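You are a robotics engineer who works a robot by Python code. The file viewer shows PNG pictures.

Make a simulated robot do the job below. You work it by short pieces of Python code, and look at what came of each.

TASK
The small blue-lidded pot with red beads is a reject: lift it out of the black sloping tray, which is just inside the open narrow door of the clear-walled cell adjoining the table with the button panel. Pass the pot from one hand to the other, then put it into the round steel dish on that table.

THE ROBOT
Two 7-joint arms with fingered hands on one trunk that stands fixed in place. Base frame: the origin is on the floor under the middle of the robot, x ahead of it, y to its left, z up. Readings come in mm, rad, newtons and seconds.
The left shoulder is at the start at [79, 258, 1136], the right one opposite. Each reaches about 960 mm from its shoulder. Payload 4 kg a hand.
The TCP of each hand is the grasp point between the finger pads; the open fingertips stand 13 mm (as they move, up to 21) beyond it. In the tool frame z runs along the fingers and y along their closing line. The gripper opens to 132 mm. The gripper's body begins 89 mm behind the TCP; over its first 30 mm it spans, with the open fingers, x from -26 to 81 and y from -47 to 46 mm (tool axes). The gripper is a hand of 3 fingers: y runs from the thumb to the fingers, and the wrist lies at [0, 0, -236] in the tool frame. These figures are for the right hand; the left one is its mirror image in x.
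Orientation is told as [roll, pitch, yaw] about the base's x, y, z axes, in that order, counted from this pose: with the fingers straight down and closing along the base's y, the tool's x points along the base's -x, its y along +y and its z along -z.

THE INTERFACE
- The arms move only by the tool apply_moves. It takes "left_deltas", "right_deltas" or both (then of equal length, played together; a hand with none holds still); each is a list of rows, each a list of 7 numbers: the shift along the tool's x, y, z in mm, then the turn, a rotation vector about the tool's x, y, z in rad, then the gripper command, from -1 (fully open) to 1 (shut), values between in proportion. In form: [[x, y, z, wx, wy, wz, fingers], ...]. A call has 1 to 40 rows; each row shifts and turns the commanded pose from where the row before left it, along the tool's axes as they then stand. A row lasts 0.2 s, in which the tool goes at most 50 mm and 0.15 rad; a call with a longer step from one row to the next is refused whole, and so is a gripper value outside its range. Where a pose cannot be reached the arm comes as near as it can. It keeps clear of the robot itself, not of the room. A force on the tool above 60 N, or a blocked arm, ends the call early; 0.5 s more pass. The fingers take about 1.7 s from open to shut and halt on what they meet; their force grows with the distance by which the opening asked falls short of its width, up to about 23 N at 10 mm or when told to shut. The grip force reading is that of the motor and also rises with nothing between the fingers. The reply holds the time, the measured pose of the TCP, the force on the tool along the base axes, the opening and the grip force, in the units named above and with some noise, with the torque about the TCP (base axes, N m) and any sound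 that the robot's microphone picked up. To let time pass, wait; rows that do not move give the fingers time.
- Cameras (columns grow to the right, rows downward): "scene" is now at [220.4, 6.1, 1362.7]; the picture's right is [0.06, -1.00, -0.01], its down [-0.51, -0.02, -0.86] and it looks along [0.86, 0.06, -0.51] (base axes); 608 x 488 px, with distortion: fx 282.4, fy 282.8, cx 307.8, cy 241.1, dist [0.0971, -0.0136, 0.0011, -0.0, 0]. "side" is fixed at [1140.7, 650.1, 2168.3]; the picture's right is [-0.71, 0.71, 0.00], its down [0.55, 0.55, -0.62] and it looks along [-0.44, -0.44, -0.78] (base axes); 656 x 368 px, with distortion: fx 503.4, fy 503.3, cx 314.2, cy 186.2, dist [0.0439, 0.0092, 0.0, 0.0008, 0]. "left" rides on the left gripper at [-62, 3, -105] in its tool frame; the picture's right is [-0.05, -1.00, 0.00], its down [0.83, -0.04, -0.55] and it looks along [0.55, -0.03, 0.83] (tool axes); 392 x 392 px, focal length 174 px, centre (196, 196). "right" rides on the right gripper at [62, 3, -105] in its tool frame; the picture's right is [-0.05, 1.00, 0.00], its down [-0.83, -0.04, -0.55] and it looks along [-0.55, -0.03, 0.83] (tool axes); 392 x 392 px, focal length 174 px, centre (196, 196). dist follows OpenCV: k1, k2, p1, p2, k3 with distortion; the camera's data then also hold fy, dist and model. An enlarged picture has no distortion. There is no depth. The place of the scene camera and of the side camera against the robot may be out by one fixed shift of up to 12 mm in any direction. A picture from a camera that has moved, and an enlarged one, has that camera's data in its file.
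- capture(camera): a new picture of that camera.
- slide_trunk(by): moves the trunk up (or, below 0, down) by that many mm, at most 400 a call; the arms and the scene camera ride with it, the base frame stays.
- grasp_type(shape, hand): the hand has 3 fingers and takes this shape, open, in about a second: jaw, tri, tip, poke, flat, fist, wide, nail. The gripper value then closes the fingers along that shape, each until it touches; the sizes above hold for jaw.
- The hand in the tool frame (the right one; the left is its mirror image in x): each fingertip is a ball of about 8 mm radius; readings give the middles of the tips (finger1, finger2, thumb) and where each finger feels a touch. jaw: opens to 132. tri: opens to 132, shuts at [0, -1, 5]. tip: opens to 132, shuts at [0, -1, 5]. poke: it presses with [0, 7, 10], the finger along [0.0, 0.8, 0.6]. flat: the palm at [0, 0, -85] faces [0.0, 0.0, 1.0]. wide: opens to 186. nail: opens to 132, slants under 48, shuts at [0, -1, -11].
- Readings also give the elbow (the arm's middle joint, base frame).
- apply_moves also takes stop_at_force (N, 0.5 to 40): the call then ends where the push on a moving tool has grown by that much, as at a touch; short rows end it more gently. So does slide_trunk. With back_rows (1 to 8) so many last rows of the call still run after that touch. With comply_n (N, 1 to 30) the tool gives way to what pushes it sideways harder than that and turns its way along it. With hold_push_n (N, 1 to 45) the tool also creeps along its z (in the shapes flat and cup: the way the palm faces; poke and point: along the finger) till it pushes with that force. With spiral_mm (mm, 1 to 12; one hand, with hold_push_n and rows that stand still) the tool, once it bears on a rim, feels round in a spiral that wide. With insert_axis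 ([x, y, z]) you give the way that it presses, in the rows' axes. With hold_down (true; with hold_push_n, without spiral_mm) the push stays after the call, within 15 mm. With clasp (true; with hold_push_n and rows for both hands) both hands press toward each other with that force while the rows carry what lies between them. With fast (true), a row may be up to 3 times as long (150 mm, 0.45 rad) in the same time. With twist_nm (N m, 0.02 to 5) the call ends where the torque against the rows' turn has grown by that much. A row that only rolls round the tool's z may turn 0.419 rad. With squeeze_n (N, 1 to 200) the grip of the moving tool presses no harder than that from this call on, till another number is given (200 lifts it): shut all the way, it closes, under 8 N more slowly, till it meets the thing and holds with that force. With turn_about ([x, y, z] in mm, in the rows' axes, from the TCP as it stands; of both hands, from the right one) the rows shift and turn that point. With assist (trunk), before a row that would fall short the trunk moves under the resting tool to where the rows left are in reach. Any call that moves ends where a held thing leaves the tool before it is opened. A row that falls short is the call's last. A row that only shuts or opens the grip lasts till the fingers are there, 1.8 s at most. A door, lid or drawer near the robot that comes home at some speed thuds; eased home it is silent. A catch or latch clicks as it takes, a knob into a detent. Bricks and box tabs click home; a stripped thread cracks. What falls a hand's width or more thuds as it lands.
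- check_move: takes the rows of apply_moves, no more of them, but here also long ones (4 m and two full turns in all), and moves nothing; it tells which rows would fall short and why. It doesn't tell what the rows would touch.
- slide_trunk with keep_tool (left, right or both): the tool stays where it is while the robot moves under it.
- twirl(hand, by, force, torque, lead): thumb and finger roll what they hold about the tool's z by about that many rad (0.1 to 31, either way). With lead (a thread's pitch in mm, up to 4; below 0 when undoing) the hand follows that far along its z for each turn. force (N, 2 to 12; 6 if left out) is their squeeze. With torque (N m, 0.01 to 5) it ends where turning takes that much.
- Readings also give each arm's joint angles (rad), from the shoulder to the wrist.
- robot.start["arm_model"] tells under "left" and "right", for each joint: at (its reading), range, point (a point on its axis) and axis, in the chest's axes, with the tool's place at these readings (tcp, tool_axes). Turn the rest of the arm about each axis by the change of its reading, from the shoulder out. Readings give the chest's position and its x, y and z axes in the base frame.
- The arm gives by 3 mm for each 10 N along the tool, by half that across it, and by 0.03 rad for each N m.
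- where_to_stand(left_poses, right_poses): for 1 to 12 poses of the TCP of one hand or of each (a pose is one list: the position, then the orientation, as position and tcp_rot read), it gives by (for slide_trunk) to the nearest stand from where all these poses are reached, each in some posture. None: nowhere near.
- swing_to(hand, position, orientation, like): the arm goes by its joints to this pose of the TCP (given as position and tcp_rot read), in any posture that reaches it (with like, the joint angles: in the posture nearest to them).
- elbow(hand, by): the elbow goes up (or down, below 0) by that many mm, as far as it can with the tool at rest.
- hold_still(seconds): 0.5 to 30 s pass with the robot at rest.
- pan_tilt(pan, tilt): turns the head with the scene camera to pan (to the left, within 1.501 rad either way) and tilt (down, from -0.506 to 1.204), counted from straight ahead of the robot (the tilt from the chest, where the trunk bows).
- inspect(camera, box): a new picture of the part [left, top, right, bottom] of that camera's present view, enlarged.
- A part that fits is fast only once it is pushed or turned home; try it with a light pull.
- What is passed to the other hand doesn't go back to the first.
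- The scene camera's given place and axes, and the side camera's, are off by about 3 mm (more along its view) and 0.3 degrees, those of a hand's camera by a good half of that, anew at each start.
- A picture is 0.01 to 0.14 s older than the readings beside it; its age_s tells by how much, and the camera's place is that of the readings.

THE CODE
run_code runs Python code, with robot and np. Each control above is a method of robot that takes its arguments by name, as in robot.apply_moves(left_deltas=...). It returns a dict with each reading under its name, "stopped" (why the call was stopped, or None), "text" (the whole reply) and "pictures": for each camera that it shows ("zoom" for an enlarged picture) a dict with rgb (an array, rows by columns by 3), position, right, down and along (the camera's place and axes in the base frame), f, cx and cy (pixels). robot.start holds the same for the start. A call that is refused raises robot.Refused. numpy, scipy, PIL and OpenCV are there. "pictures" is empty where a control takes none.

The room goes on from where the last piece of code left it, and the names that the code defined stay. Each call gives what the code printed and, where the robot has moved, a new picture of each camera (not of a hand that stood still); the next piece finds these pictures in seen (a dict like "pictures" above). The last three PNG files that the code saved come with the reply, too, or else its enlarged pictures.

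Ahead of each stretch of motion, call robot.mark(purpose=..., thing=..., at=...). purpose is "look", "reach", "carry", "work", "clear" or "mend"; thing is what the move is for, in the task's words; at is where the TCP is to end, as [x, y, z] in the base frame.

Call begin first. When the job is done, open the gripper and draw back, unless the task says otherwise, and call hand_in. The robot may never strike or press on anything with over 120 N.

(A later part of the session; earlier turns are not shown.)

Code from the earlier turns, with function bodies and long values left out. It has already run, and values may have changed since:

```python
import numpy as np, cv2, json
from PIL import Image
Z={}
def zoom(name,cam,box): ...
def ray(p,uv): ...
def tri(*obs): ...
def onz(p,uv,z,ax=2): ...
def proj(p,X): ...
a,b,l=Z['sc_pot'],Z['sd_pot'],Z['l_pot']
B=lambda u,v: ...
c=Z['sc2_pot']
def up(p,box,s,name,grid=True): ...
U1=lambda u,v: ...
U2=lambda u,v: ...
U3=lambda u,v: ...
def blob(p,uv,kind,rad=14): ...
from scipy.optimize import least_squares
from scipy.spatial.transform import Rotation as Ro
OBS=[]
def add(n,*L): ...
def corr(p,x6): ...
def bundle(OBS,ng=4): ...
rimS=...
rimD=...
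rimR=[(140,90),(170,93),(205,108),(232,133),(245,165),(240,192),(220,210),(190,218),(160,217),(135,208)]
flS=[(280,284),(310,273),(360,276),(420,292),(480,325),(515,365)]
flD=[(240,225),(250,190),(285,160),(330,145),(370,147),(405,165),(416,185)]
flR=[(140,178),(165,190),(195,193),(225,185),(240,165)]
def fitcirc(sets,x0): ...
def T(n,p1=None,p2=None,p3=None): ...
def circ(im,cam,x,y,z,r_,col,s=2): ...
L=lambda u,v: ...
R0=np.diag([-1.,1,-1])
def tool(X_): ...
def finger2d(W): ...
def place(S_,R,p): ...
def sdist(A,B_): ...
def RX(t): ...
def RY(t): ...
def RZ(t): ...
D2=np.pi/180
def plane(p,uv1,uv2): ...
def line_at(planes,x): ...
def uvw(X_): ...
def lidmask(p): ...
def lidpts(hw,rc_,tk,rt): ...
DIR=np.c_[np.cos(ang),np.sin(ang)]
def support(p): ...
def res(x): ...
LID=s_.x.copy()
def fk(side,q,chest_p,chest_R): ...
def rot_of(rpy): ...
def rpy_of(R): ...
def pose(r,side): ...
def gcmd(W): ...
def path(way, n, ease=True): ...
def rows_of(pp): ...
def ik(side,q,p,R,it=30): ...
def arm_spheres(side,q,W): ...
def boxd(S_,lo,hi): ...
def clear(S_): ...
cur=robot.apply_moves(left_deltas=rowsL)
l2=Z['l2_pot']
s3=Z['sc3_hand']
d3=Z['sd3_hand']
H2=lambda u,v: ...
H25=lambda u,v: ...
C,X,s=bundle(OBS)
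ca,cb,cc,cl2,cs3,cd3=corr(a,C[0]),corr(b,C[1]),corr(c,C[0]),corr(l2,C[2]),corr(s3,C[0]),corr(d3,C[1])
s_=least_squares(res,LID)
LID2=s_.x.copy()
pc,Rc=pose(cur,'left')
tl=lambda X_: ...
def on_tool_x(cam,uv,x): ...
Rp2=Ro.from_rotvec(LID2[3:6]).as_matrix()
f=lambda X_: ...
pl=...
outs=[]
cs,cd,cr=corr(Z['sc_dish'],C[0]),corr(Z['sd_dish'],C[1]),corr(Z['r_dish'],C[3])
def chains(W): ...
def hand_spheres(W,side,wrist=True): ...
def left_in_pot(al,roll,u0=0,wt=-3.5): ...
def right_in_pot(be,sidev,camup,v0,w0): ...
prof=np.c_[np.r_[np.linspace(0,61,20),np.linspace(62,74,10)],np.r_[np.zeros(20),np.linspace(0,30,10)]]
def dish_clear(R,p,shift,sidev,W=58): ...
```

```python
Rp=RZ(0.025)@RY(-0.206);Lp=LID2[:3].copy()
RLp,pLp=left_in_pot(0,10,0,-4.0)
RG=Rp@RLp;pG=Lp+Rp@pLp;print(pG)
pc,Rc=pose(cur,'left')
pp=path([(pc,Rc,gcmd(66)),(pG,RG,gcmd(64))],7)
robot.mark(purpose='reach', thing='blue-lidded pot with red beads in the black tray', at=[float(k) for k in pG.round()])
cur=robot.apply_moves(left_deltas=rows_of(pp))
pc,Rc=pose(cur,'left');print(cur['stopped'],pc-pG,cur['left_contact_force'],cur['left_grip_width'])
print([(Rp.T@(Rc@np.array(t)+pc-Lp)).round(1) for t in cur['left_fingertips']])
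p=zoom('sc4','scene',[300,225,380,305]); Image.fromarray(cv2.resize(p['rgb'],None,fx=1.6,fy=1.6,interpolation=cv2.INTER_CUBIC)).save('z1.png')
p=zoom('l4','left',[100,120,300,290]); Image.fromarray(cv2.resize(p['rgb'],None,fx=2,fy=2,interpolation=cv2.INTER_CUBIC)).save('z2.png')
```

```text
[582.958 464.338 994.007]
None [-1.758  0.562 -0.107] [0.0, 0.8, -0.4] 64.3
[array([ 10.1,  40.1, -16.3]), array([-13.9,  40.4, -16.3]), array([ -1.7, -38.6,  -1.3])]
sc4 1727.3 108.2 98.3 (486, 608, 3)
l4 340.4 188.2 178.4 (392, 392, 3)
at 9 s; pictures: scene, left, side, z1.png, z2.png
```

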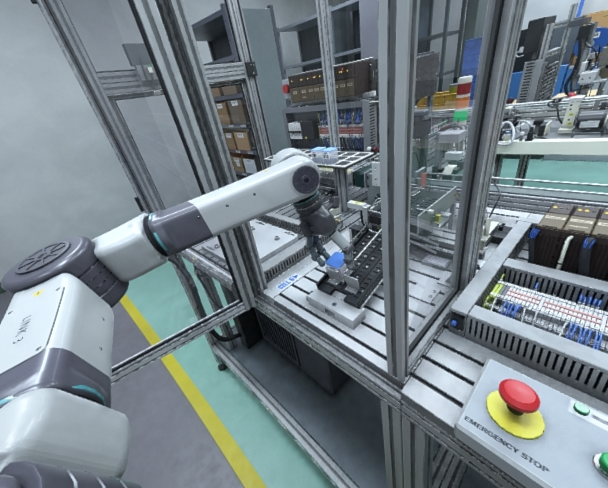

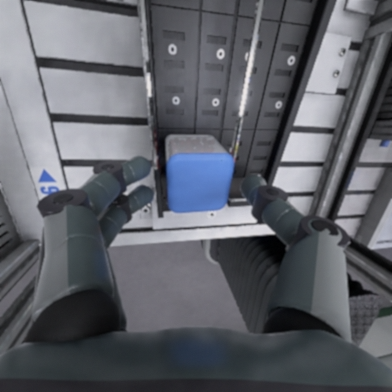

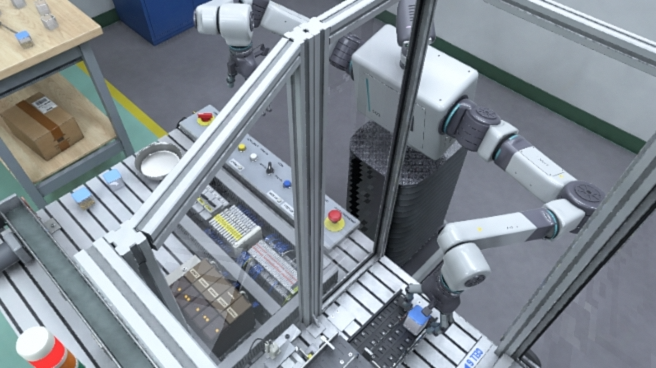

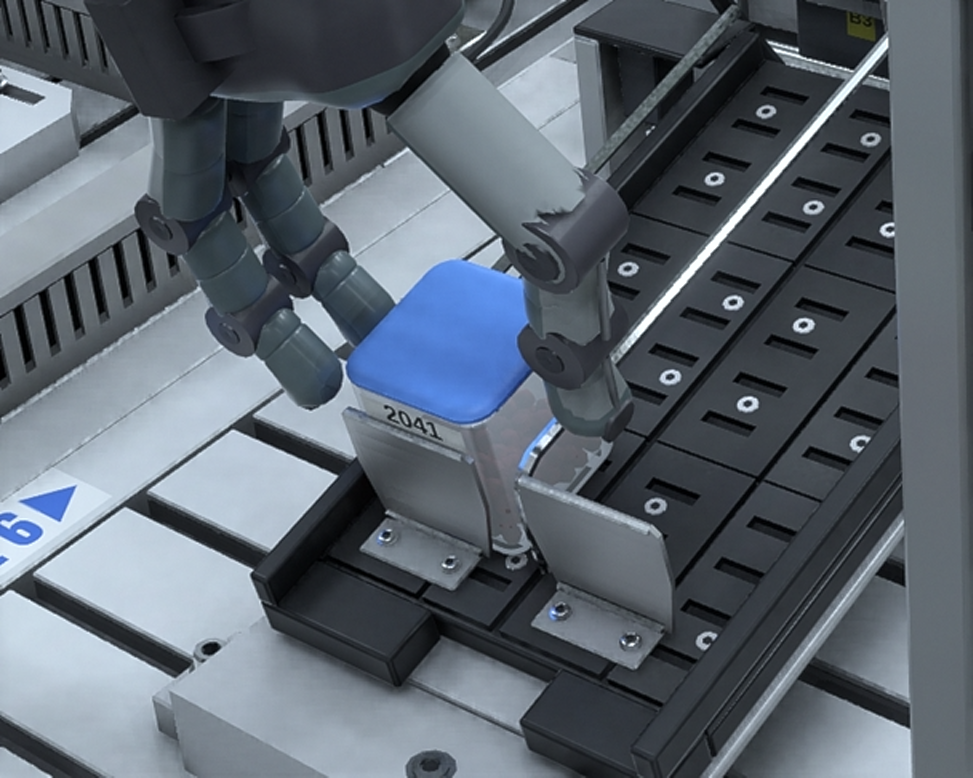

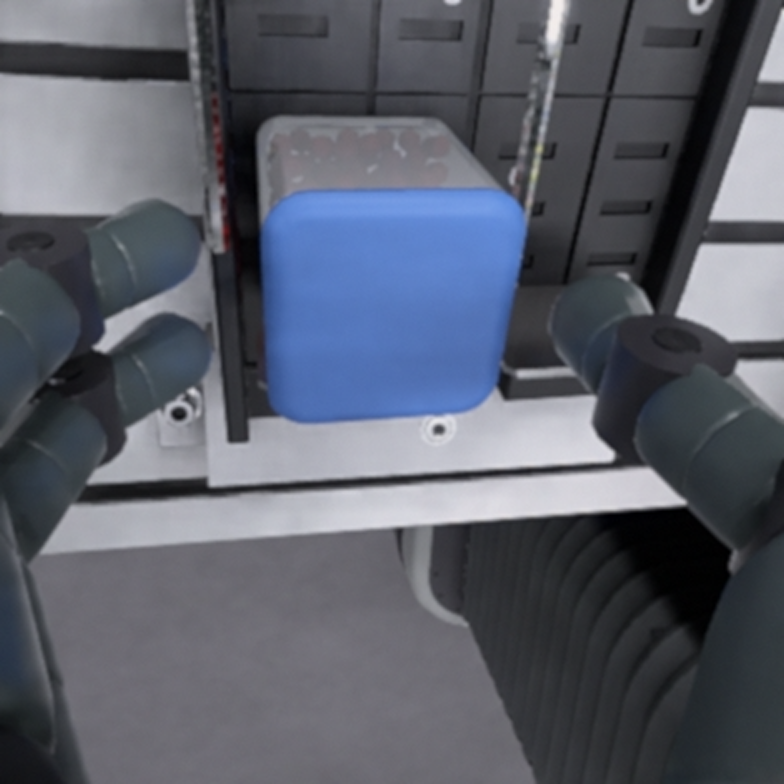

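```python
l4=corr(Z['l4'],C[2])
def lidmask(p):
    im=p['rgb'].astype(float);s=im[...,2]-im[...,0];m=(s>60)&(im[...,2]>120)
    n,lab,st,_=cv2.connectedComponentsWithStats(m.astype(np.uint8));k=1+np.argmax(st[1:,4]);return (lab==k).astype(np.uint8)
def fitlid(cams,p0,R_0,free_rot=False):
    sp=[(q,support(q)) for q in cams];pts=lidpts(*LID2[6:10])
    def rs(x):
        R=(Ro.from_rotvec(x[3:6]).as_matrix())@R_0;Q=pts@R.T+x[:3]
        return np.r_[np.concatenate([(proj(q,Q)@DIR.T).max(0)-s0 for q,s0 in sp]),x[3:6]/(0.3 if free_rot else 0.002)]
    o=least_squares(rs,np.r_[p0,0,0,0]);return o.x[:3],Ro.from_rotvec(o.x[3:6]).as_matrix()@R_0,np.std(o.fun)
for fr in (False,True):
    pl_,Rl_,e=fitlid([l4],Lp,Rp,fr);print(pl_,Ro.from_matrix(Rl_).as_rotvec(),e)
    print([(Rp.T@(Rc@np.array(t)+pc-pl_)).round(1) for t in cur['left_fingertips']])
s4=corr(Z['sc4'],C[0])
print(proj(s4,[Rc@np.array(t)+pc for t in cur['left_fingertips']])*1.6, proj(s4,Lp)*1.6)
```

```text
[581.532 463.142 997.908] [ 0.003 -0.205  0.025] 0.5858481271812267
[array([ 10.7,  40. , -15.4]), array([-13.3,  40.3, -15.4]), array([ -1.1, -38.8,  -0.4])]
[581.524 462.896 997.33 ] [ 0.02  -0.172  0.02 ] 0.3685917831258481
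[array([ 10.8,  40.3, -14.8]), array([-13.2,  40.5, -14.8]), array([ -1. , -38.5,   0.1])]
[[373.784 307.244]
 [314.821 368.964]
 [589.356 392.057]] [[460.325 333.801]]
at 9 s; pictures: none, as the robot has not moved
```

```python
dp=Rp@np.array([1.0,-0.7,-2.6])
robot.mark(purpose='reach', thing='blue-lidded pot with red beads in the black tray', at=[float(k) for k in (pc+dp).round()])
rows=[[*map(float,Rc.T@dp),0,0,0,gcmd(58)],[0,0,0,0,0,0,1.0]]
cur=robot.apply_moves(left_deltas=rows,squeeze_n=12)
print(cur['text'][:700])
pc,Rc=pose(cur,'left')
print([(Rp.T@(Rc@np.array(t)+pc-Lp)).round(1) for t in cur['left_fingertips']])
p=zoom('sc4','scene',[300,225,380,305]); Image.fromarray(cv2.resize(p['rgb'],None,fx=1.6,fy=1.6,interpolation=cv2.INTER_CUBIC)).save('z1.png')
p=zoom('l4','left',[100,120,300,290]); Image.fromarray(cv2.resize(p['rgb'],None,fx=2,fy=2,interpolation=cv2.INTER_CUBIC)).save('z2.png')
```

```text
t: 10.8
left_position: [583.5, 464.1, 995.0]
left_tcp_rot: [-0.177, -0.204, 0.032]
left_contact_force: [-0.1, -0.7, 0.3]
left_ft_torque: [0.04, 0.0, 0.04]
left_grip_width: 37.7
left_finger_force: 12.0
left_shape: jaw
left_fingertips: [[-11.9, 27.3, 4.9], [12.0, 28.3, 4.9], [0.2, -25.3, 4.3]]
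left_touch: [[-11.4, 21.0, 6.1], [12.8, 21.5, 5.6], [0.1, -21.2, 2.8]]
left_joint angles: [2.093, 1.412, -1.691, 1.888, 1.731, -1.471, 2.065]
left_elbow: [158.9, 589.6, 1161.8]
right_position: [515.3, -231.8, 1226.9]
right_tcp_rot: [0.0, 0.003, 0.001]
right_contact_force: [0.2, 0.1, 0.4]
right_ft_torque: [0.01, -0.01, 0.03]
right_grip_width: 131.9
right_finger_force: 0.0
right_shape: jaw
right_fingertips
[array([ 12.4,  27.1, -13.8]), array([-11.5,  28. , -13.9]), array([  0.7, -24.6,  -4. ])]
sc4 1727.3 108.2 98.3 (486, 608, 3)
l4 340.4 188.2 178.4 (392, 392, 3)
at 11 s; pictures: scene, left, side, z1.png, z2.png
```

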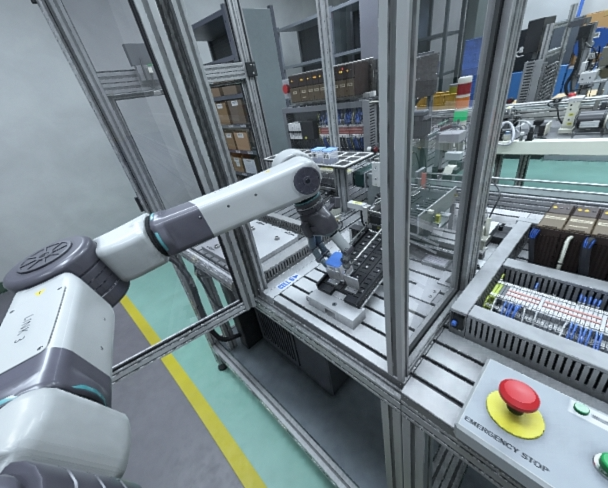

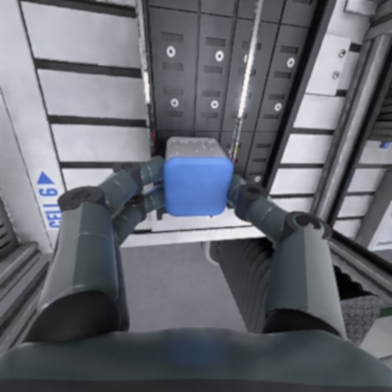

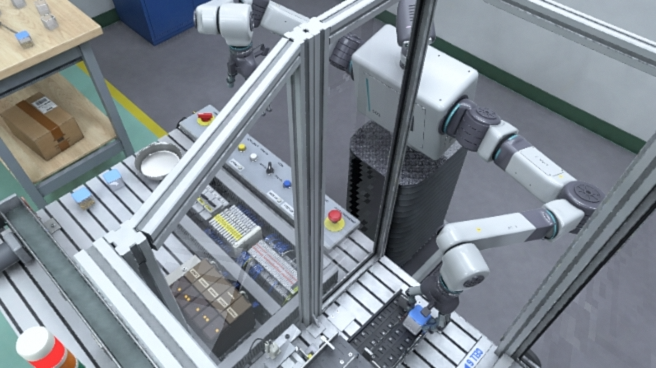

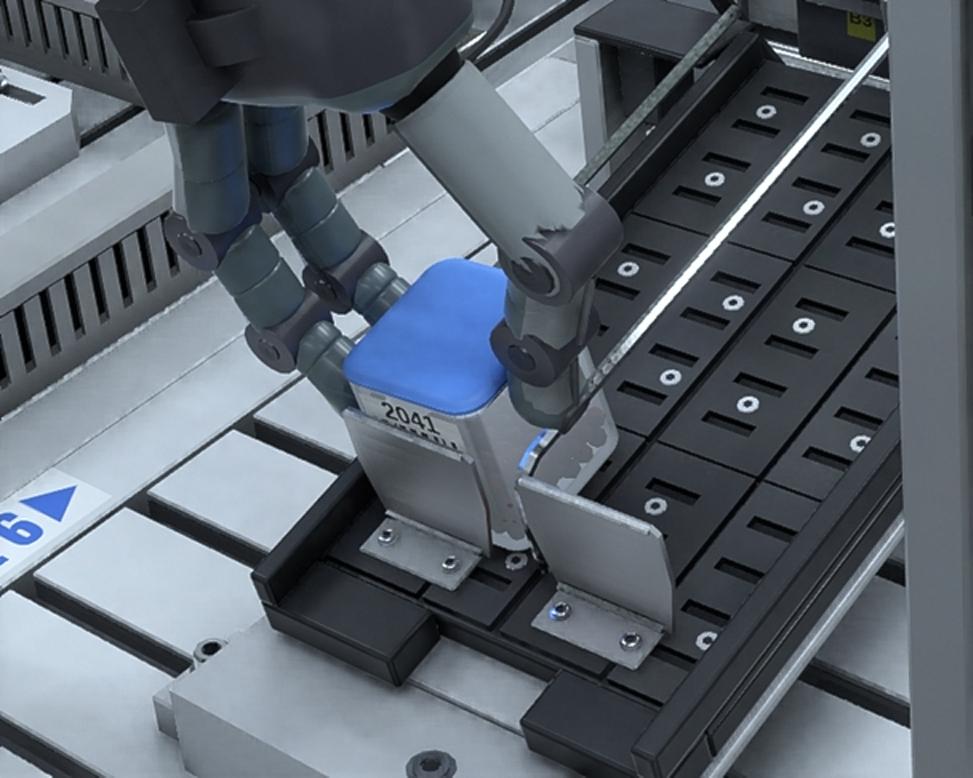

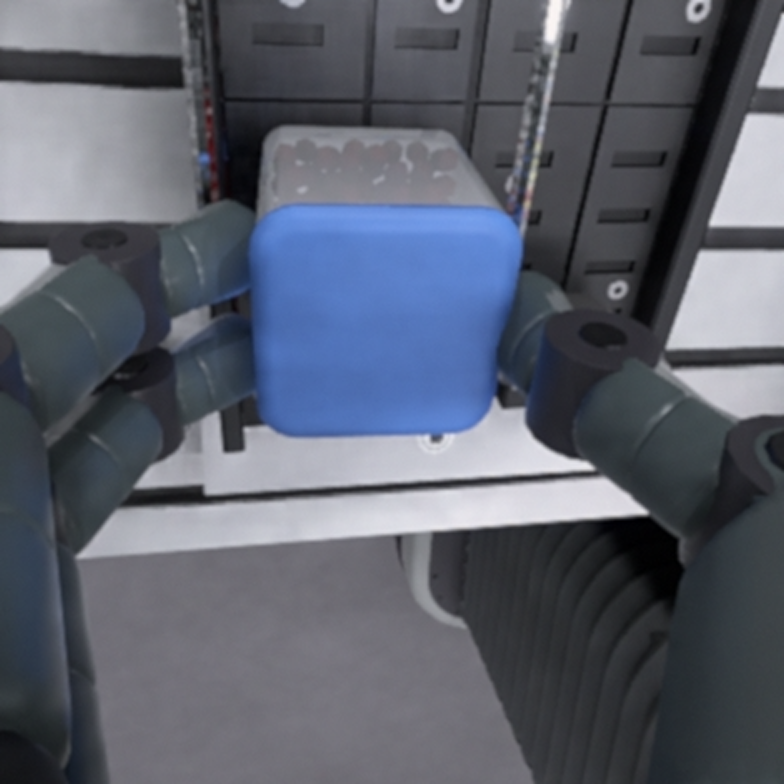

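```python
l4=corr(Z['l4'],C[2])
pl_,Rl_,e=fitlid([l4],Lp,Rp,True);print(pl_,Ro.from_matrix(Rp.T@Rl_).as_rotvec()/D2,e)
print('lid in tool',Rc.T@(pl_-pc),'lean',Ro.from_matrix(Rl_.T@Rc@R0.T).as_rotvec()/D2)
print([(Rl_.T@(Rc@np.array(t)+pc-pl_)).round(1) for t in cur['left_fingertips']])
p=zoom('sd4','side',[375,285,465,350]);q=corr(p,C[1])
im=cv2.resize(p['rgb'],None,fx=2,fy=2,interpolation=cv2.INTER_CUBIC).copy()
def drawpot(im,cam,pl_,Rl_,s):
    A=lidpts(*LID2[6:10])[::4];Bm=lidpts(19.3,5,50,1)[::4]
    for Q,col in ((A,(255,0,0)),(Bm,(0,255,0))):
        for k in proj(cam,Q@Rl_.T+pl_): cv2.circle(im,tuple((k*s).round().astype(int)),1,col,-1)
drawpot(im,q,pl_,Rl_,2);Image.fromarray(im).save('z1.png')
im=cv2.resize(l4['rgb'],None,fx=2,fy=2,interpolation=cv2.INTER_CUBIC).copy();drawpot(im,l4,pl_,Rl_,2);Image.fromarray(im).save('z2.png')
s4=corr(Z['sc4'],C[0]);im=cv2.resize(s4['rgb'],None,fx=2,fy=2,interpolation=cv2.INTER_CUBIC).copy();drawpot(im,s4,pl_,Rl_,2);Image.fromarray(im).save('z3.png')
```

```text
[582.376 464.845 998.204] [-3.402  1.6   -0.277] 0.5652037443072571
lid in tool [ 0.427  0.177 -3.445] lean [-6.663 -1.552  0.54 ]
[array([ 12.3,  26.1, -11.1]), array([-11.6,  26.8, -11.9]), array([  0.6, -26.2,  -4.7])]
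sd4 2901.3 -278.0 -566.2 (373, 656, 3)
at 11 s; pictures: z1.png, z2.png, z3.png
```

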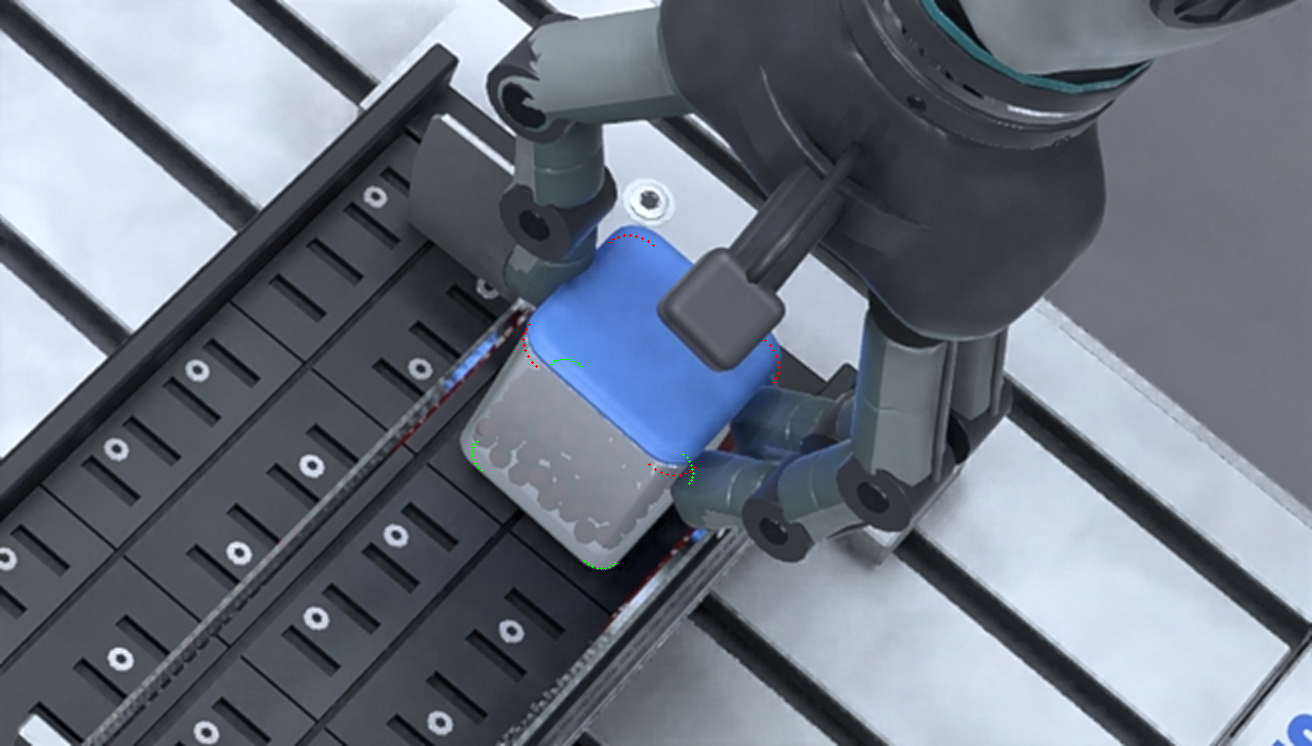

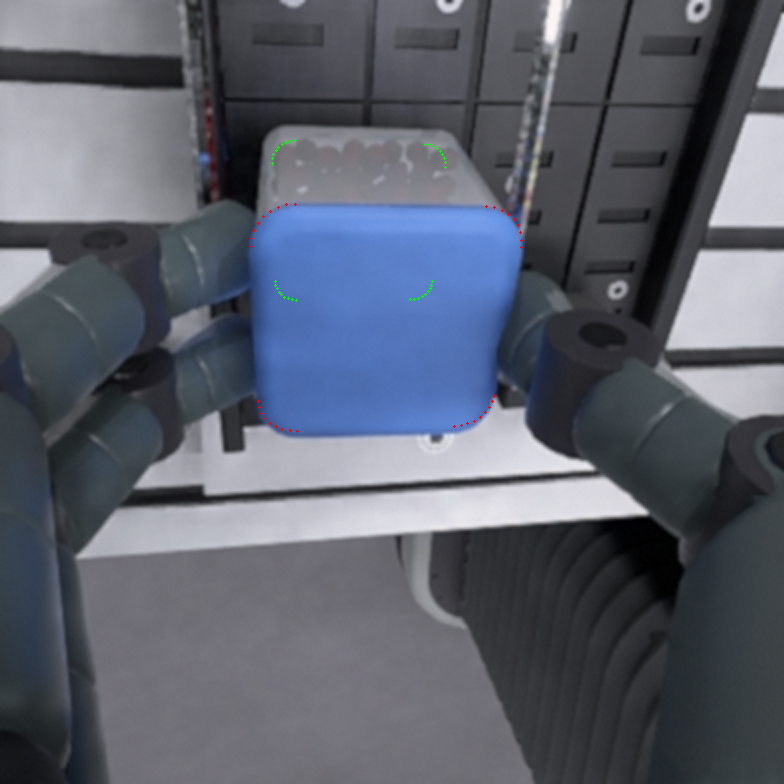

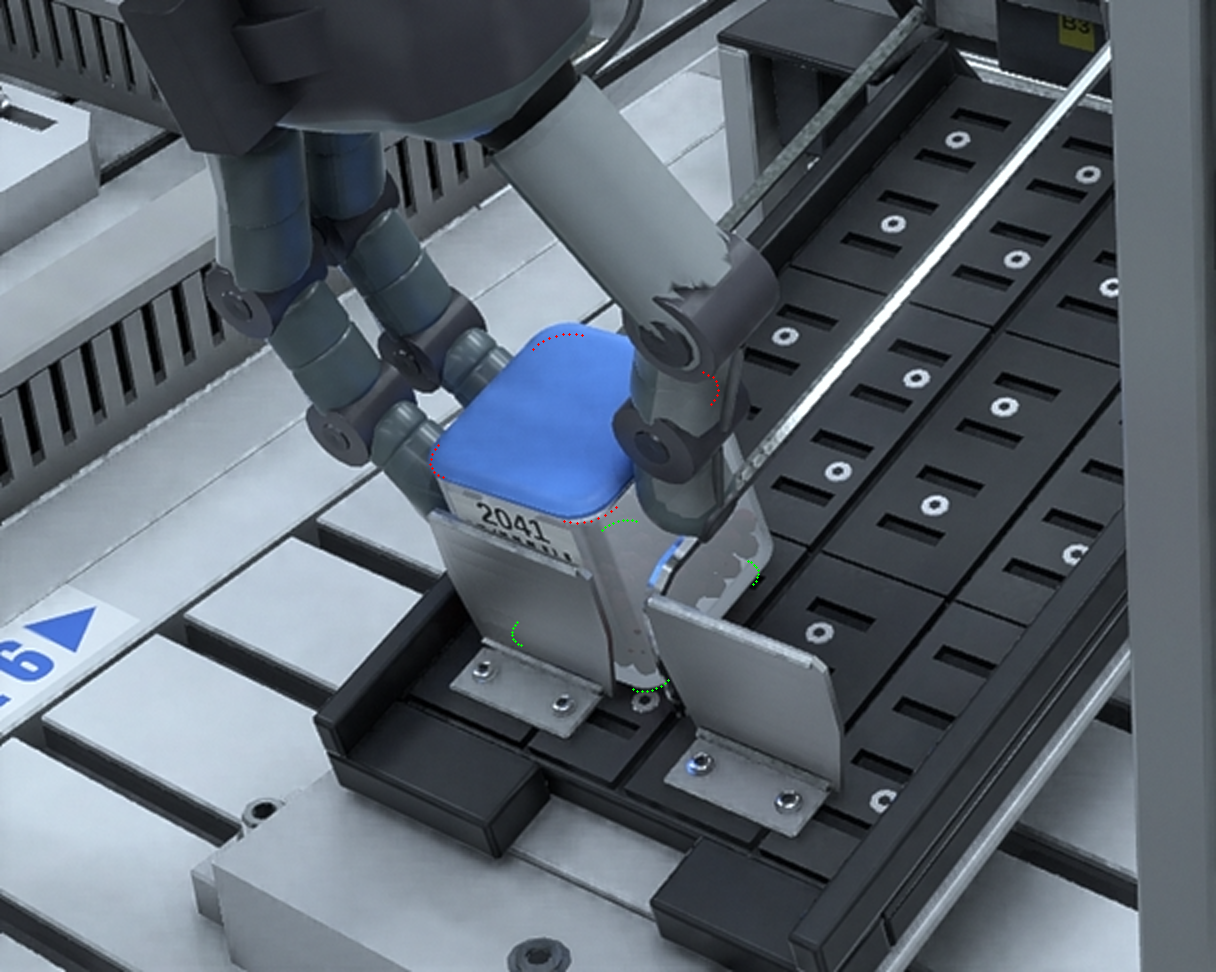

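```python
CP=np.array(cur['chest position']);CR=np.array(cur['chest axes']).T
Rpot_in_L=(RX(-5.5*D2)@R0).T; ppot_in_L=np.array([0.3,0.2,-4.5])
def left_for_pot(pl,Rl):
    R=Rl@Rpot_in_L.T;return pl-R@ppot_in_L,R
def right_for_pot(pl,Rl,camup,be=60,v0=4,w0=-20,back=0):
    R,p=right_in_pot(be,-1,camup,v0,w0);R=Rl@R;return pl+Rl@p-R[:,2]*back,R
def follow(side,q,pp):
    out=[]
    for p_,R_,g in pp:
        q,e=ik(side,q,p_,R_);out.append((q.copy(),e))
    return out
pr,Rr=pose(cur,'right')
for camup in (False,True):
  for psi in (0,-20,-40):
    Hp=np.array([450.,-20,1100]);Hr=RZ(psi*D2)
    pa,Ra=right_for_pot(Hp,Hr,camup,back=80);pb,Rb=right_for_pot(Hp,Hr,camup)
    pp1=path([(pr,Rr,-1),(pa,Ra,0)],20)+path([(pa,Ra,0),(pb,Rb,0)],4)
    o=follow('right',cur['right_joint angles'],pp1)
    print(camup,psi,'turn',round(Ro.from_matrix(Ra@Rr.T).magnitude(),2),'HO',o[-1][0].round(2),round(max(e for _,e in o),3),fk('right',o[-1][0],CP,CR)[2][3].round())
    for ph in (-30,-50,-70,-90):
        Rd=RZ(ph*D2);pd_=np.array([723.5,-471.7,963])+Rd@[0,17,0]
        pe,Re=right_for_pot(pd_,Rd,camup)
        o2=follow('right',o[-1][0],path([(pb,Rb,0),(pe+[0,0,80],Re,0),(pe,Re,0)],20))
        print('     dish',ph,o2[-1][0].round(2),round(max(e for _,e in o2),3),fk('right',o2[-1][0],CP,CR)[2][3].round())
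```

```text
False 0 turn 1.82 HO [ 1.75  1.11 -1.5   2.09 -0.82  0.81  0.68] 0.0 [ 257. -549. 1138.]
     dish -30 [ 1.48  1.06 -1.47  0.8  -0.47  1.25 -0.07] 0.0 [ 264. -539. 1087.]
     dish -50 [ 1.46  1.28 -1.51  1.22 -0.5   0.75  0.19] 0.0 [ 200. -574. 1103.]
     dish -70 [ 1.55  1.38 -1.6   1.46 -0.87  0.36  0.75] 0.0 [ 171. -585. 1119.]
     dish -90 [ 1.78  1.37 -1.69  1.61 -2.05  0.46  2.12] 0.0 [ 178. -584. 1137.]
False -20 turn 1.57 HO [ 1.92  1.2  -1.59  2.27 -1.23  0.59  1.31] 0.0 [ 230. -562. 1163.]
     dish -30 [ 1.51  1.07 -1.53  0.81 -0.43  1.24 -0.08] 0.0 [ 264. -540. 1091.]
     dish -50 [ 1.51  1.29 -1.57  1.23 -0.47  0.74  0.18] 0.0 [ 200. -575. 1108.]
     dish -70 [ 1.6   1.38 -1.67  1.46 -0.84  0.35  0.74] 0.0 [ 172. -585. 1122.]
     dish -90 [ 1.84  1.36 -1.76  1.61 -2.05  0.45  2.14] 0.0 [ 179. -584. 1141.]
False -40 turn 1.34 HO [ 2.21  1.12 -1.68  2.43 -1.84  0.7   2.28] 0.03 [ 240. -550. 1211.]
     dish -30 [ 1.62  1.08 -1.74  0.83 -0.3   1.21 -0.12] 0.0 [ 264. -542. 1106.]
     dish -50 [ 1.65  1.29 -1.77  1.25 -0.37  0.71  0.13] 0.0 [ 201. -575. 1120.]
     dish -70 [ 1.73  1.38 -1.83  1.47 -0.77  0.33  0.69] 0.0 [ 172. -585. 1129.]
     dish -90 [ 1.96  1.36 -1.9   1.61 -2.05  0.44  2.16] 0.0 [ 180. -583. 1150.]
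True 0 turn 1.82 HO [ 2.61  0.94 -2.55  2.22  0.12  0.53  2.96] 0.217 [ 243. -521. 1282.]
     dish -30 [ 2.03  1.01 -2.52  0.94  0.2   1.15  2.82] 0.248 [ 274. -536. 1165.]
     dish -50 [ 2.22  1.21 -2.55  1.33  0.08  0.64  3.  ] 0.347 [ 212. -570. 1176.]
     dish -70 [ 2.44  1.31 -2.56  1.79  1.48 -0.16  1.76] 0.402 [ 177. -581. 1184.]
     dish -90 [ 2.15  1.35 -2.34  1.84  0.35 -0.43  2.97] 0.394 [ 175. -584. 1156.]
True -20 turn 2.1 HO [ 2.74  0.93 -2.3   2.48  1.85 -0.24  1.74] 0.565 [ 222. -516. 1311.]
     dish -30 [ 1.97  1.04 -1.99  0.95  2.86 -1.15  0.07] 0.142 [ 274. -536. 1167.]
     dish -50 [ 2.19  1.24 -2.18  1.41  2.67 -0.64  0.43] 0.142 [ 211. -570. 1179.]
     dish -70 [ 2.42  1.32 -2.54  1.79  1.48 -0.17  1.76] 0.142 [ 176. -582. 1182.]
     dish -90 [ 0.51  1.02 -0.29  1.88  0.58 -0.83  2.15] 0.142 [ 163. -543.  973.]
code18:36: RuntimeWarning: divide by zero encountered in scalar divide
  q=np.clip(q+dq*min(1,.3/np.abs(dq).max()),rg[:,0],rg[:,1])
True -40 turn 2.39 HO [ 2.8   0.39 -2.26  2.14  1.68 -0.36  2.53] 0.919 [ 262. -363. 1408.]
     dish -30 [ 1.97  1.04 -1.99  0.96  2.86 -1.15  0.08] 0.611 [ 274. -536. 1166.]
     dish -50 [ 2.2   1.23 -2.19  1.41  2.68 -0.64  0.43] 0.605 [ 211. -569. 1180.]
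     dish -70 [ 2.42  1.32 -2.54  1.79  1.48 -0.17  1.76] 0.605 [ 176. -582. 1182.]
     dish -90 [ 2.21  1.34 -2.4   1.84  0.34 -0.42  3.  ] 0.605 [ 176. -584. 1160.]
at 11 s; pictures: none, as the robot has not moved
```

```python
Hp=np.array([455.,-15,1110]);Hr=RZ(-12*D2)
pH,RH=left_for_pot(Hp,Hr)
pc,Rc=pose(cur,'left')
up_=Rp@np.array([0.05,0.13,1.0]);up_/=np.linalg.norm(up_)
lift=[(pc+up_*k,Rc,1.0) for k in (0,4,12,24,40,58)]
way=[lift[-1],(pc+up_*85+[-8,0,0],Rc,1),([500,474,1112],Rc,1),([410,435,1128],RY(-.19)@RX(-.15)@R0,1),([364,290,1150],RZ(-.08)@RY(-.14)@RX(-.12)@R0,1),([378,140,1142],RZ(-.17)@RY(-.06)@RX(-.1)@R0,1),(pH,RH,1)]
def path2(way,steps):
    dense=path(way,600,ease=False);L_=np.r_[0,np.cumsum([np.linalg.norm(b_[0]-a_[0]) for a_,b_ in zip(dense[:-1],dense[1:])])]
    s=np.r_[0,np.cumsum(steps)];s=s/s[-1]*L_[-1]
    return [dense[min(600,int(np.searchsorted(L_,k-1e-9)))] for k in s]
ppL=lift[:-1]+path2(way,[22,26,30]+[33]*17+[28,21,13,6])
pr,Rr=pose(cur,'right')
pa,Ra=right_for_pot(Hp,Hr,False,back=85)
nR=20
ppR=[(pr,Rr,-1.0)]*(len(ppL)-nR-1)+path([(pr,Rr,-1.0),((pr+pa)/2+[0,-25,0],Ro.from_rotvec(Ro.from_matrix(Ra@Rr.T).as_rotvec()/2).as_matrix()@Rr,gcmd(95)),(pa,Ra,gcmd(64))],nR)
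oL=follow('left',cur['left_joint angles'],ppL);oR=follow('right',cur['right_joint angles'],ppR)
for (p_,R_,g),(q,e),(p2,R2,g2),(q2,e2) in zip(ppL,oL,ppR,oR):
    S_,pts=arm_spheres('left',q,40);S2_,_=arm_spheres('right',q2,(1-g2)*66)
    print(p_.round(),q.round(2),round(e,3),pts[3].round(),clear(S_),'|',p2.round(),round(e2,3),round(sdist(S_,S2_)))
rowsL=rows_of(ppL);rowsR=rows_of(ppR)
print(np.linalg.norm(np.array(rowsL)[:,:3],axis=1).round(),np.linalg.norm(np.array(rowsR)[:,3:6],axis=1).max())
print(robot.check_move(left_deltas=rowsL,right_deltas=rowsR)['text'])
```

```text
[584. 464. 995.] [ 2.09  1.4  -1.69  1.87  1.73 -1.47  2.07] 0.0 [ 164.  588. 1163.] (122, 84, 29) | [ 515. -232. 1227.] 0.0 406
[583. 465. 999.] [ 2.09  1.4  -1.69  1.87  1.74 -1.48  2.07] 0.0 [ 164.  588. 1164.] (123, 83, 30) | [ 515. -232. 1227.] 0.0 406
[ 582.  466. 1007.] [ 2.1   1.4  -1.68  1.87  1.74 -1.5   2.07] 0.0 [ 164.  588. 1165.] (124, 82, 30) | [ 515. -232. 1227.] 0.0 406
[ 580.  467. 1019.] [ 2.12  1.4  -1.67  1.86  1.75 -1.52  2.06] 0.0 [ 164.  588. 1167.] (125, 80, 30) | [ 515. -232. 1227.] 0.0 406
[ 577.  469. 1034.] [ 2.14  1.4  -1.65  1.85  1.77 -1.56  2.06] 0.0 [ 164.  588. 1170.] (127, 77, 30) | [ 515. -232. 1227.] 0.0 406
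[ 574.  471. 1052.] [ 2.17  1.39 -1.64  1.84  1.78 -1.6   2.06] 0.0 [ 164.  587. 1173.] (130, 75, 30) | [ 515. -232. 1227.] 0.0 406
[ 566.  474. 1072.] [ 2.2   1.4  -1.61  1.84  1.8  -1.64  2.07] 0.0 [ 161.  588. 1175.] (132, 70, 30) | [ 515. -232. 1227.] 0.0 406
[ 550.  476. 1091.] [ 2.23  1.42 -1.59  1.86  1.82 -1.7   2.08] 0.0 [ 152.  590. 1175.] (135, 66, 30) | [ 515. -232. 1227.] 0.0 406
[ 524.  476. 1105.] [ 2.26  1.47 -1.56  1.93  1.85 -1.75  2.1 ] 0.0 [ 135.  594. 1170.] (137, 66, 30) | [ 515. -232. 1227.] 0.0 406
[ 493.  473. 1114.] [ 2.29  1.54 -1.54  2.01  1.88 -1.79  2.13] 0.0 [ 115.  597. 1162.] (142, 69, 31) | [ 515. -232. 1227.] 0.0 406
[ 462.  465. 1120.] [ 2.32  1.6  -1.51  2.09  1.92 -1.84  2.17] 0.0 [  97.  599. 1153.] (136, 81, 32) | [ 514. -231. 1225.] 0.0 406
[ 433.  452. 1124.] [ 2.35  1.64 -1.48  2.18  1.97 -1.88  2.22] 0.0 [  83.  600. 1146.] (129, 103, 35) | [ 511. -228. 1222.] 0.0 406
[ 408.  433. 1128.] [ 2.38  1.67 -1.45  2.26  2.02 -1.91  2.27] 0.0 [  75.  600. 1142.] (121, 131, 36) | [ 507. -225. 1217.] 0.0 406
[ 390.  407. 1133.] [ 2.4   1.66 -1.42  2.32  2.09 -1.92  2.35] 0.0 [  76.  600. 1144.] (112, 162, 36) | [ 502. -220. 1211.] 0.0 406
[ 377.  378. 1139.] [ 2.43  1.63 -1.4   2.37  2.15 -1.92  2.43] 0.0 [  85.  600. 1152.] (103, 194, 34) | [ 497. -215. 1205.] 0.0 406
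[ 370.  347. 1144.] [ 2.44  1.57 -1.38  2.4   2.21 -1.91  2.52] 0.0 [ 100.  598. 1164.] (83, 225, 33) | [ 492. -210. 1200.] 0.0 406
[ 366.  315. 1148.] [ 2.45  1.49 -1.37  2.42  2.26 -1.88  2.6 ] 0.0 [ 119.  595. 1180.] (57, 248, 32) | [ 487. -204. 1194.] 0.0 406
[ 364.  284. 1150.] [ 2.46  1.41 -1.36  2.43  2.29 -1.85  2.67] 0.0 [ 140.  589. 1198.] (38, 241, 33) | [ 483. -198. 1188.] 0.0 374
[ 363.  251. 1151.] [ 2.46  1.31 -1.36  2.42  2.32 -1.81  2.74] 0.0 [ 164.  580. 1218.] (32, 226, 38) | [ 478. -191. 1182.] 0.0 337
[ 364.  219. 1151.] [ 2.45  1.21 -1.37  2.41  2.33 -1.77  2.79] 0.0 [ 189.  566. 1237.] (29, 205, 46) | [ 473. -183. 1177.] 0.0 301
[ 368.  187. 1148.] [ 2.44  1.11 -1.38  2.39  2.33 -1.72  2.84] 0.0 [ 215.  549. 1255.] (41, 186, 57) | [ 469. -174. 1172.] 0.0 262
[ 374.  156. 1144.] [ 2.43  1.01 -1.4   2.35  2.31 -1.68  2.87] 0.0 [ 241.  529. 1271.] (65, 171, 72) | [ 465. -165. 1167.] 0.0 223
[ 383.  125. 1139.] [ 2.41  0.9  -1.42  2.31  2.28 -1.65  2.9 ] 0.0 [ 265.  506. 1283.] (74, 162, 89) | [ 460. -155. 1162.] 0.0 184
[ 395.   95. 1133.] [ 2.39  0.8  -1.44  2.26  2.25 -1.62  2.92] 0.0 [ 288.  482. 1292.] (88, 161, 108) | [ 456. -145. 1157.] 0.0 144
[ 408.   67. 1127.] [ 2.36  0.71 -1.46  2.19  2.22 -1.59  2.92] 0.0 [ 308.  456. 1297.] (84, 167, 129) | [ 452. -135. 1152.] 0.0 106
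[ 423.   40. 1120.] [ 2.34  0.62 -1.48  2.12  2.19 -1.57  2.92] 0.0 [ 326.  430. 1300.] (69, 179, 151) | [ 448. -124. 1147.] 0.0 70
[ 436.   16. 1114.] [ 2.32  0.54 -1.5   2.05  2.16 -1.56  2.92] 0.0 [ 340.  407. 1301.] (58, 194, 171) | [ 444. -113. 1142.] 0.0 42
[ 446.   -1. 1110.] [ 2.31  0.49 -1.51  2.    2.14 -1.55  2.91] 0.0 [ 349.  389. 1301.] (48, 207, 186) | [ 441. -104. 1139.] 0.0 30
[ 453.  -12. 1107.] [ 2.3   0.45 -1.52  1.96  2.13 -1.55  2.9 ] 0.0 [ 355.  378. 1301.] (44, 216, 196) | [ 439.  -98. 1136.] 0.0 28
[ 455.  -16. 1106.] [ 2.29  0.44 -1.52  1.95  2.13 -1.55  2.9 ] 0.0 [ 357.  374. 1301.] (43, 219, 200) | [ 438.  -95. 1135.] 0.0 30
[ 4.  8. 12. 16. 18. 22. 25. 30. 32. 32. 32. 32. 32. 32. 33. 32. 32. 33. 32. 32. 32. 33. 32. 32. 31. 28. 20. 13.  5.] 0.10844397166790591
every row is in reach
left fingertips at the last pose, as now bent (base frame): [[470.0, 9.0, 1095.0], [447.0, 14.0, 1095.0], [447.0, -41.0, 1102.0]]
right fingertips at the last pose, as now bent (base frame): [[364.0, -82.0, 1123.0], [367.0, -70.0, 1144.0], [511.0, -108.0, 1134.0]]
at 11 s; pictures: scene, side
```

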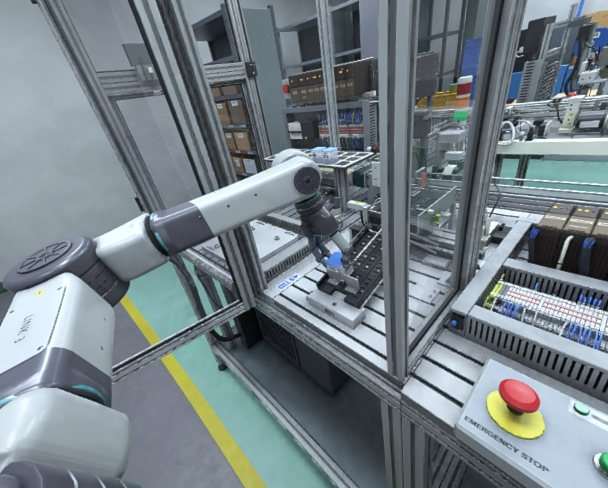

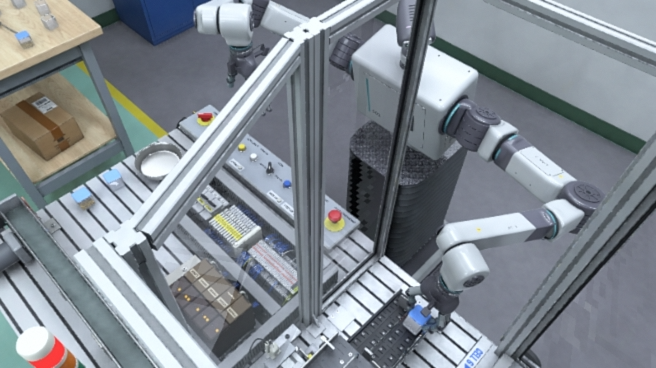

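```python
robot.mark(purpose='carry', thing='blue-lidded pot with red beads, out of the tray to the other hand', at=[float(k) for k in pH.round()])
cur=robot.apply_moves(left_deltas=rowsL,right_deltas=rowsR)
print(cur['text'])
pc,Rc=pose(cur,'left');pr,Rr=pose(cur,'right');print(pc-pH,pr-pa,Ro.from_matrix(Rr@Ra.T).as_rotvec())
```

```text
t: 17.8
left_position: [453.6, -14.6, 1103.4]
left_tcp_rot: [-0.097, -0.001, -0.212]
left_contact_force: [0.4, 0.8, 0.5]
left_ft_torque: [-0.01, -0.02, 0.03]
left_grip_width: 37.7
left_finger_force: 12.0
left_shape: jaw
left_fingertips: [[-12.0, 27.6, 5.3], [12.4, 26.6, 4.3], [0.2, -25.3, 4.3]]
left_touch: [[-11.0, 21.9, 6.5], [11.9, 21.8, 6.1], [0.4, -21.4, 2.4]]
left_joint angles: [2.321, 0.449, -1.534, 1.97, 2.147, -1.531, 2.904]
left_elbow: [352.9, 376.8, 1304.3]
right_position: [437.6, -94.1, 1136.2]
right_tcp_rot: [0.007, -1.049, 1.355]
right_contact_force: [0.5, -0.5, -0.4]
right_ft_torque: [0.03, -0.06, 0.03]
right_grip_width: 63.3
right_finger_force: 0.0
right_shape: jaw
right_fingertips: [[11.2, 39.3, 4.0], [-12.0, 39.6, 5.0], [0.1, -41.2, 4.0]]
right_joint angles: [1.972, 1.374, -1.538, 2.225, -0.812, 0.826, 0.881]
right_elbow: [174.0, -585.0, 1158.2]
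left joints allow a turn about the tool's z of: [5.934, -0.524]
right joints allow a turn about the tool's z of: [2.094, -4.014]
trunk travel left (down, up): [-179.0, 283.0]
chest position: [44.8, -1.2, 1145.7]
chest axes: [[0.9779, 0.0002, -0.2089], [0.0, 1.0, 0.0011], [0.2089, -0.0011, 0.9779]]
head pan, tilt: [0.799, 0.353]
[-1.562  1.079 -2.14 ] [-0.363  1.052  1.2  ] [ 0.002  0.003 -0.   ]
at 18 s; pictures: scene, right, left, side
```

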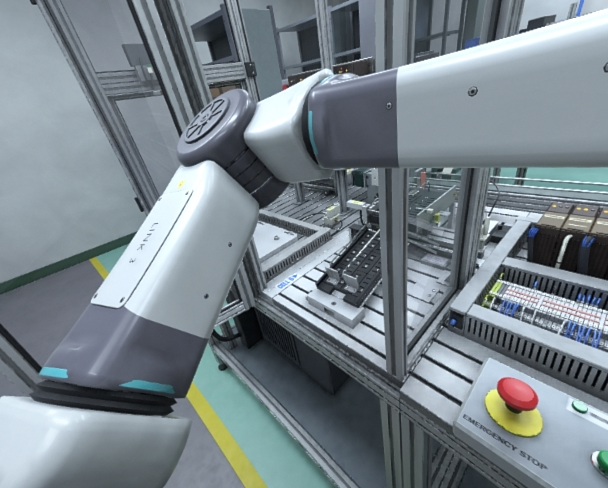

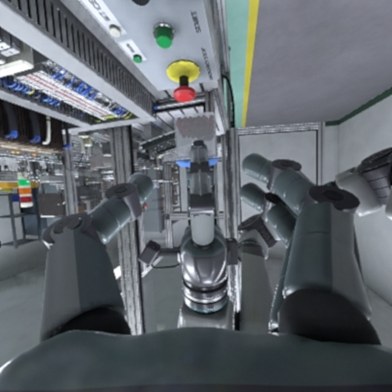

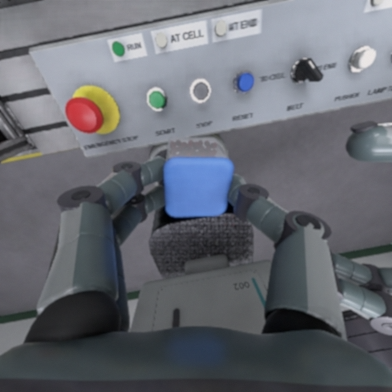

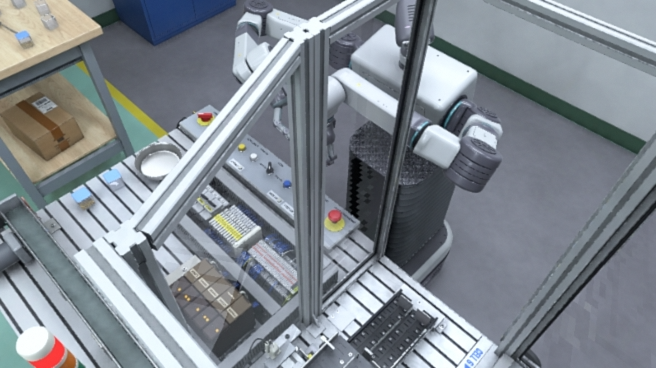

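```python
robot.mark(purpose='look', thing='pot between the hands and the round steel dish', at=[float(k) for k in pc.round()])
cur=robot.pan_tilt(pan=-0.33,tilt=0.58)
pc,Rc=pose(cur,'left');pr,Rr=pose(cur,'right');print(pc,pr)
p=zoom('r5','right',[150,95,245,190]); Image.fromarray(cv2.resize(p['rgb'],None,fx=2,fy=2,interpolation=cv2.INTER_CUBIC)).save('z1.png')
p=zoom('l5','left',[100,120,300,290])
sc5=robot.capture(camera='scene')['pictures']['scene']
k=proj(corr(sc5,C[0]),Hp)[0];print(k)
p=zoom('s5','scene',[int(k[0]-70),int(k[1]-70),int(k[0]+130),int(k[1]+70)]); Image.fromarray(cv2.resize(p['rgb'],None,fx=2,fy=2,interpolation=cv2.INTER_CUBIC)).save('z2.png')
```

```text
[ 453.7  -14.8 1103.4] [ 437.9  -94.  1136.2]
r5 716.7 189.8 416.8 (392, 392, 3)
l5 340.4 188.2 178.4 (392, 392, 3)
[214.311 229.708]
s5 879.5 495.4 280.3 (486, 608, 3)
at 20 s; pictures: scene, side, z1.png, z2.png
```

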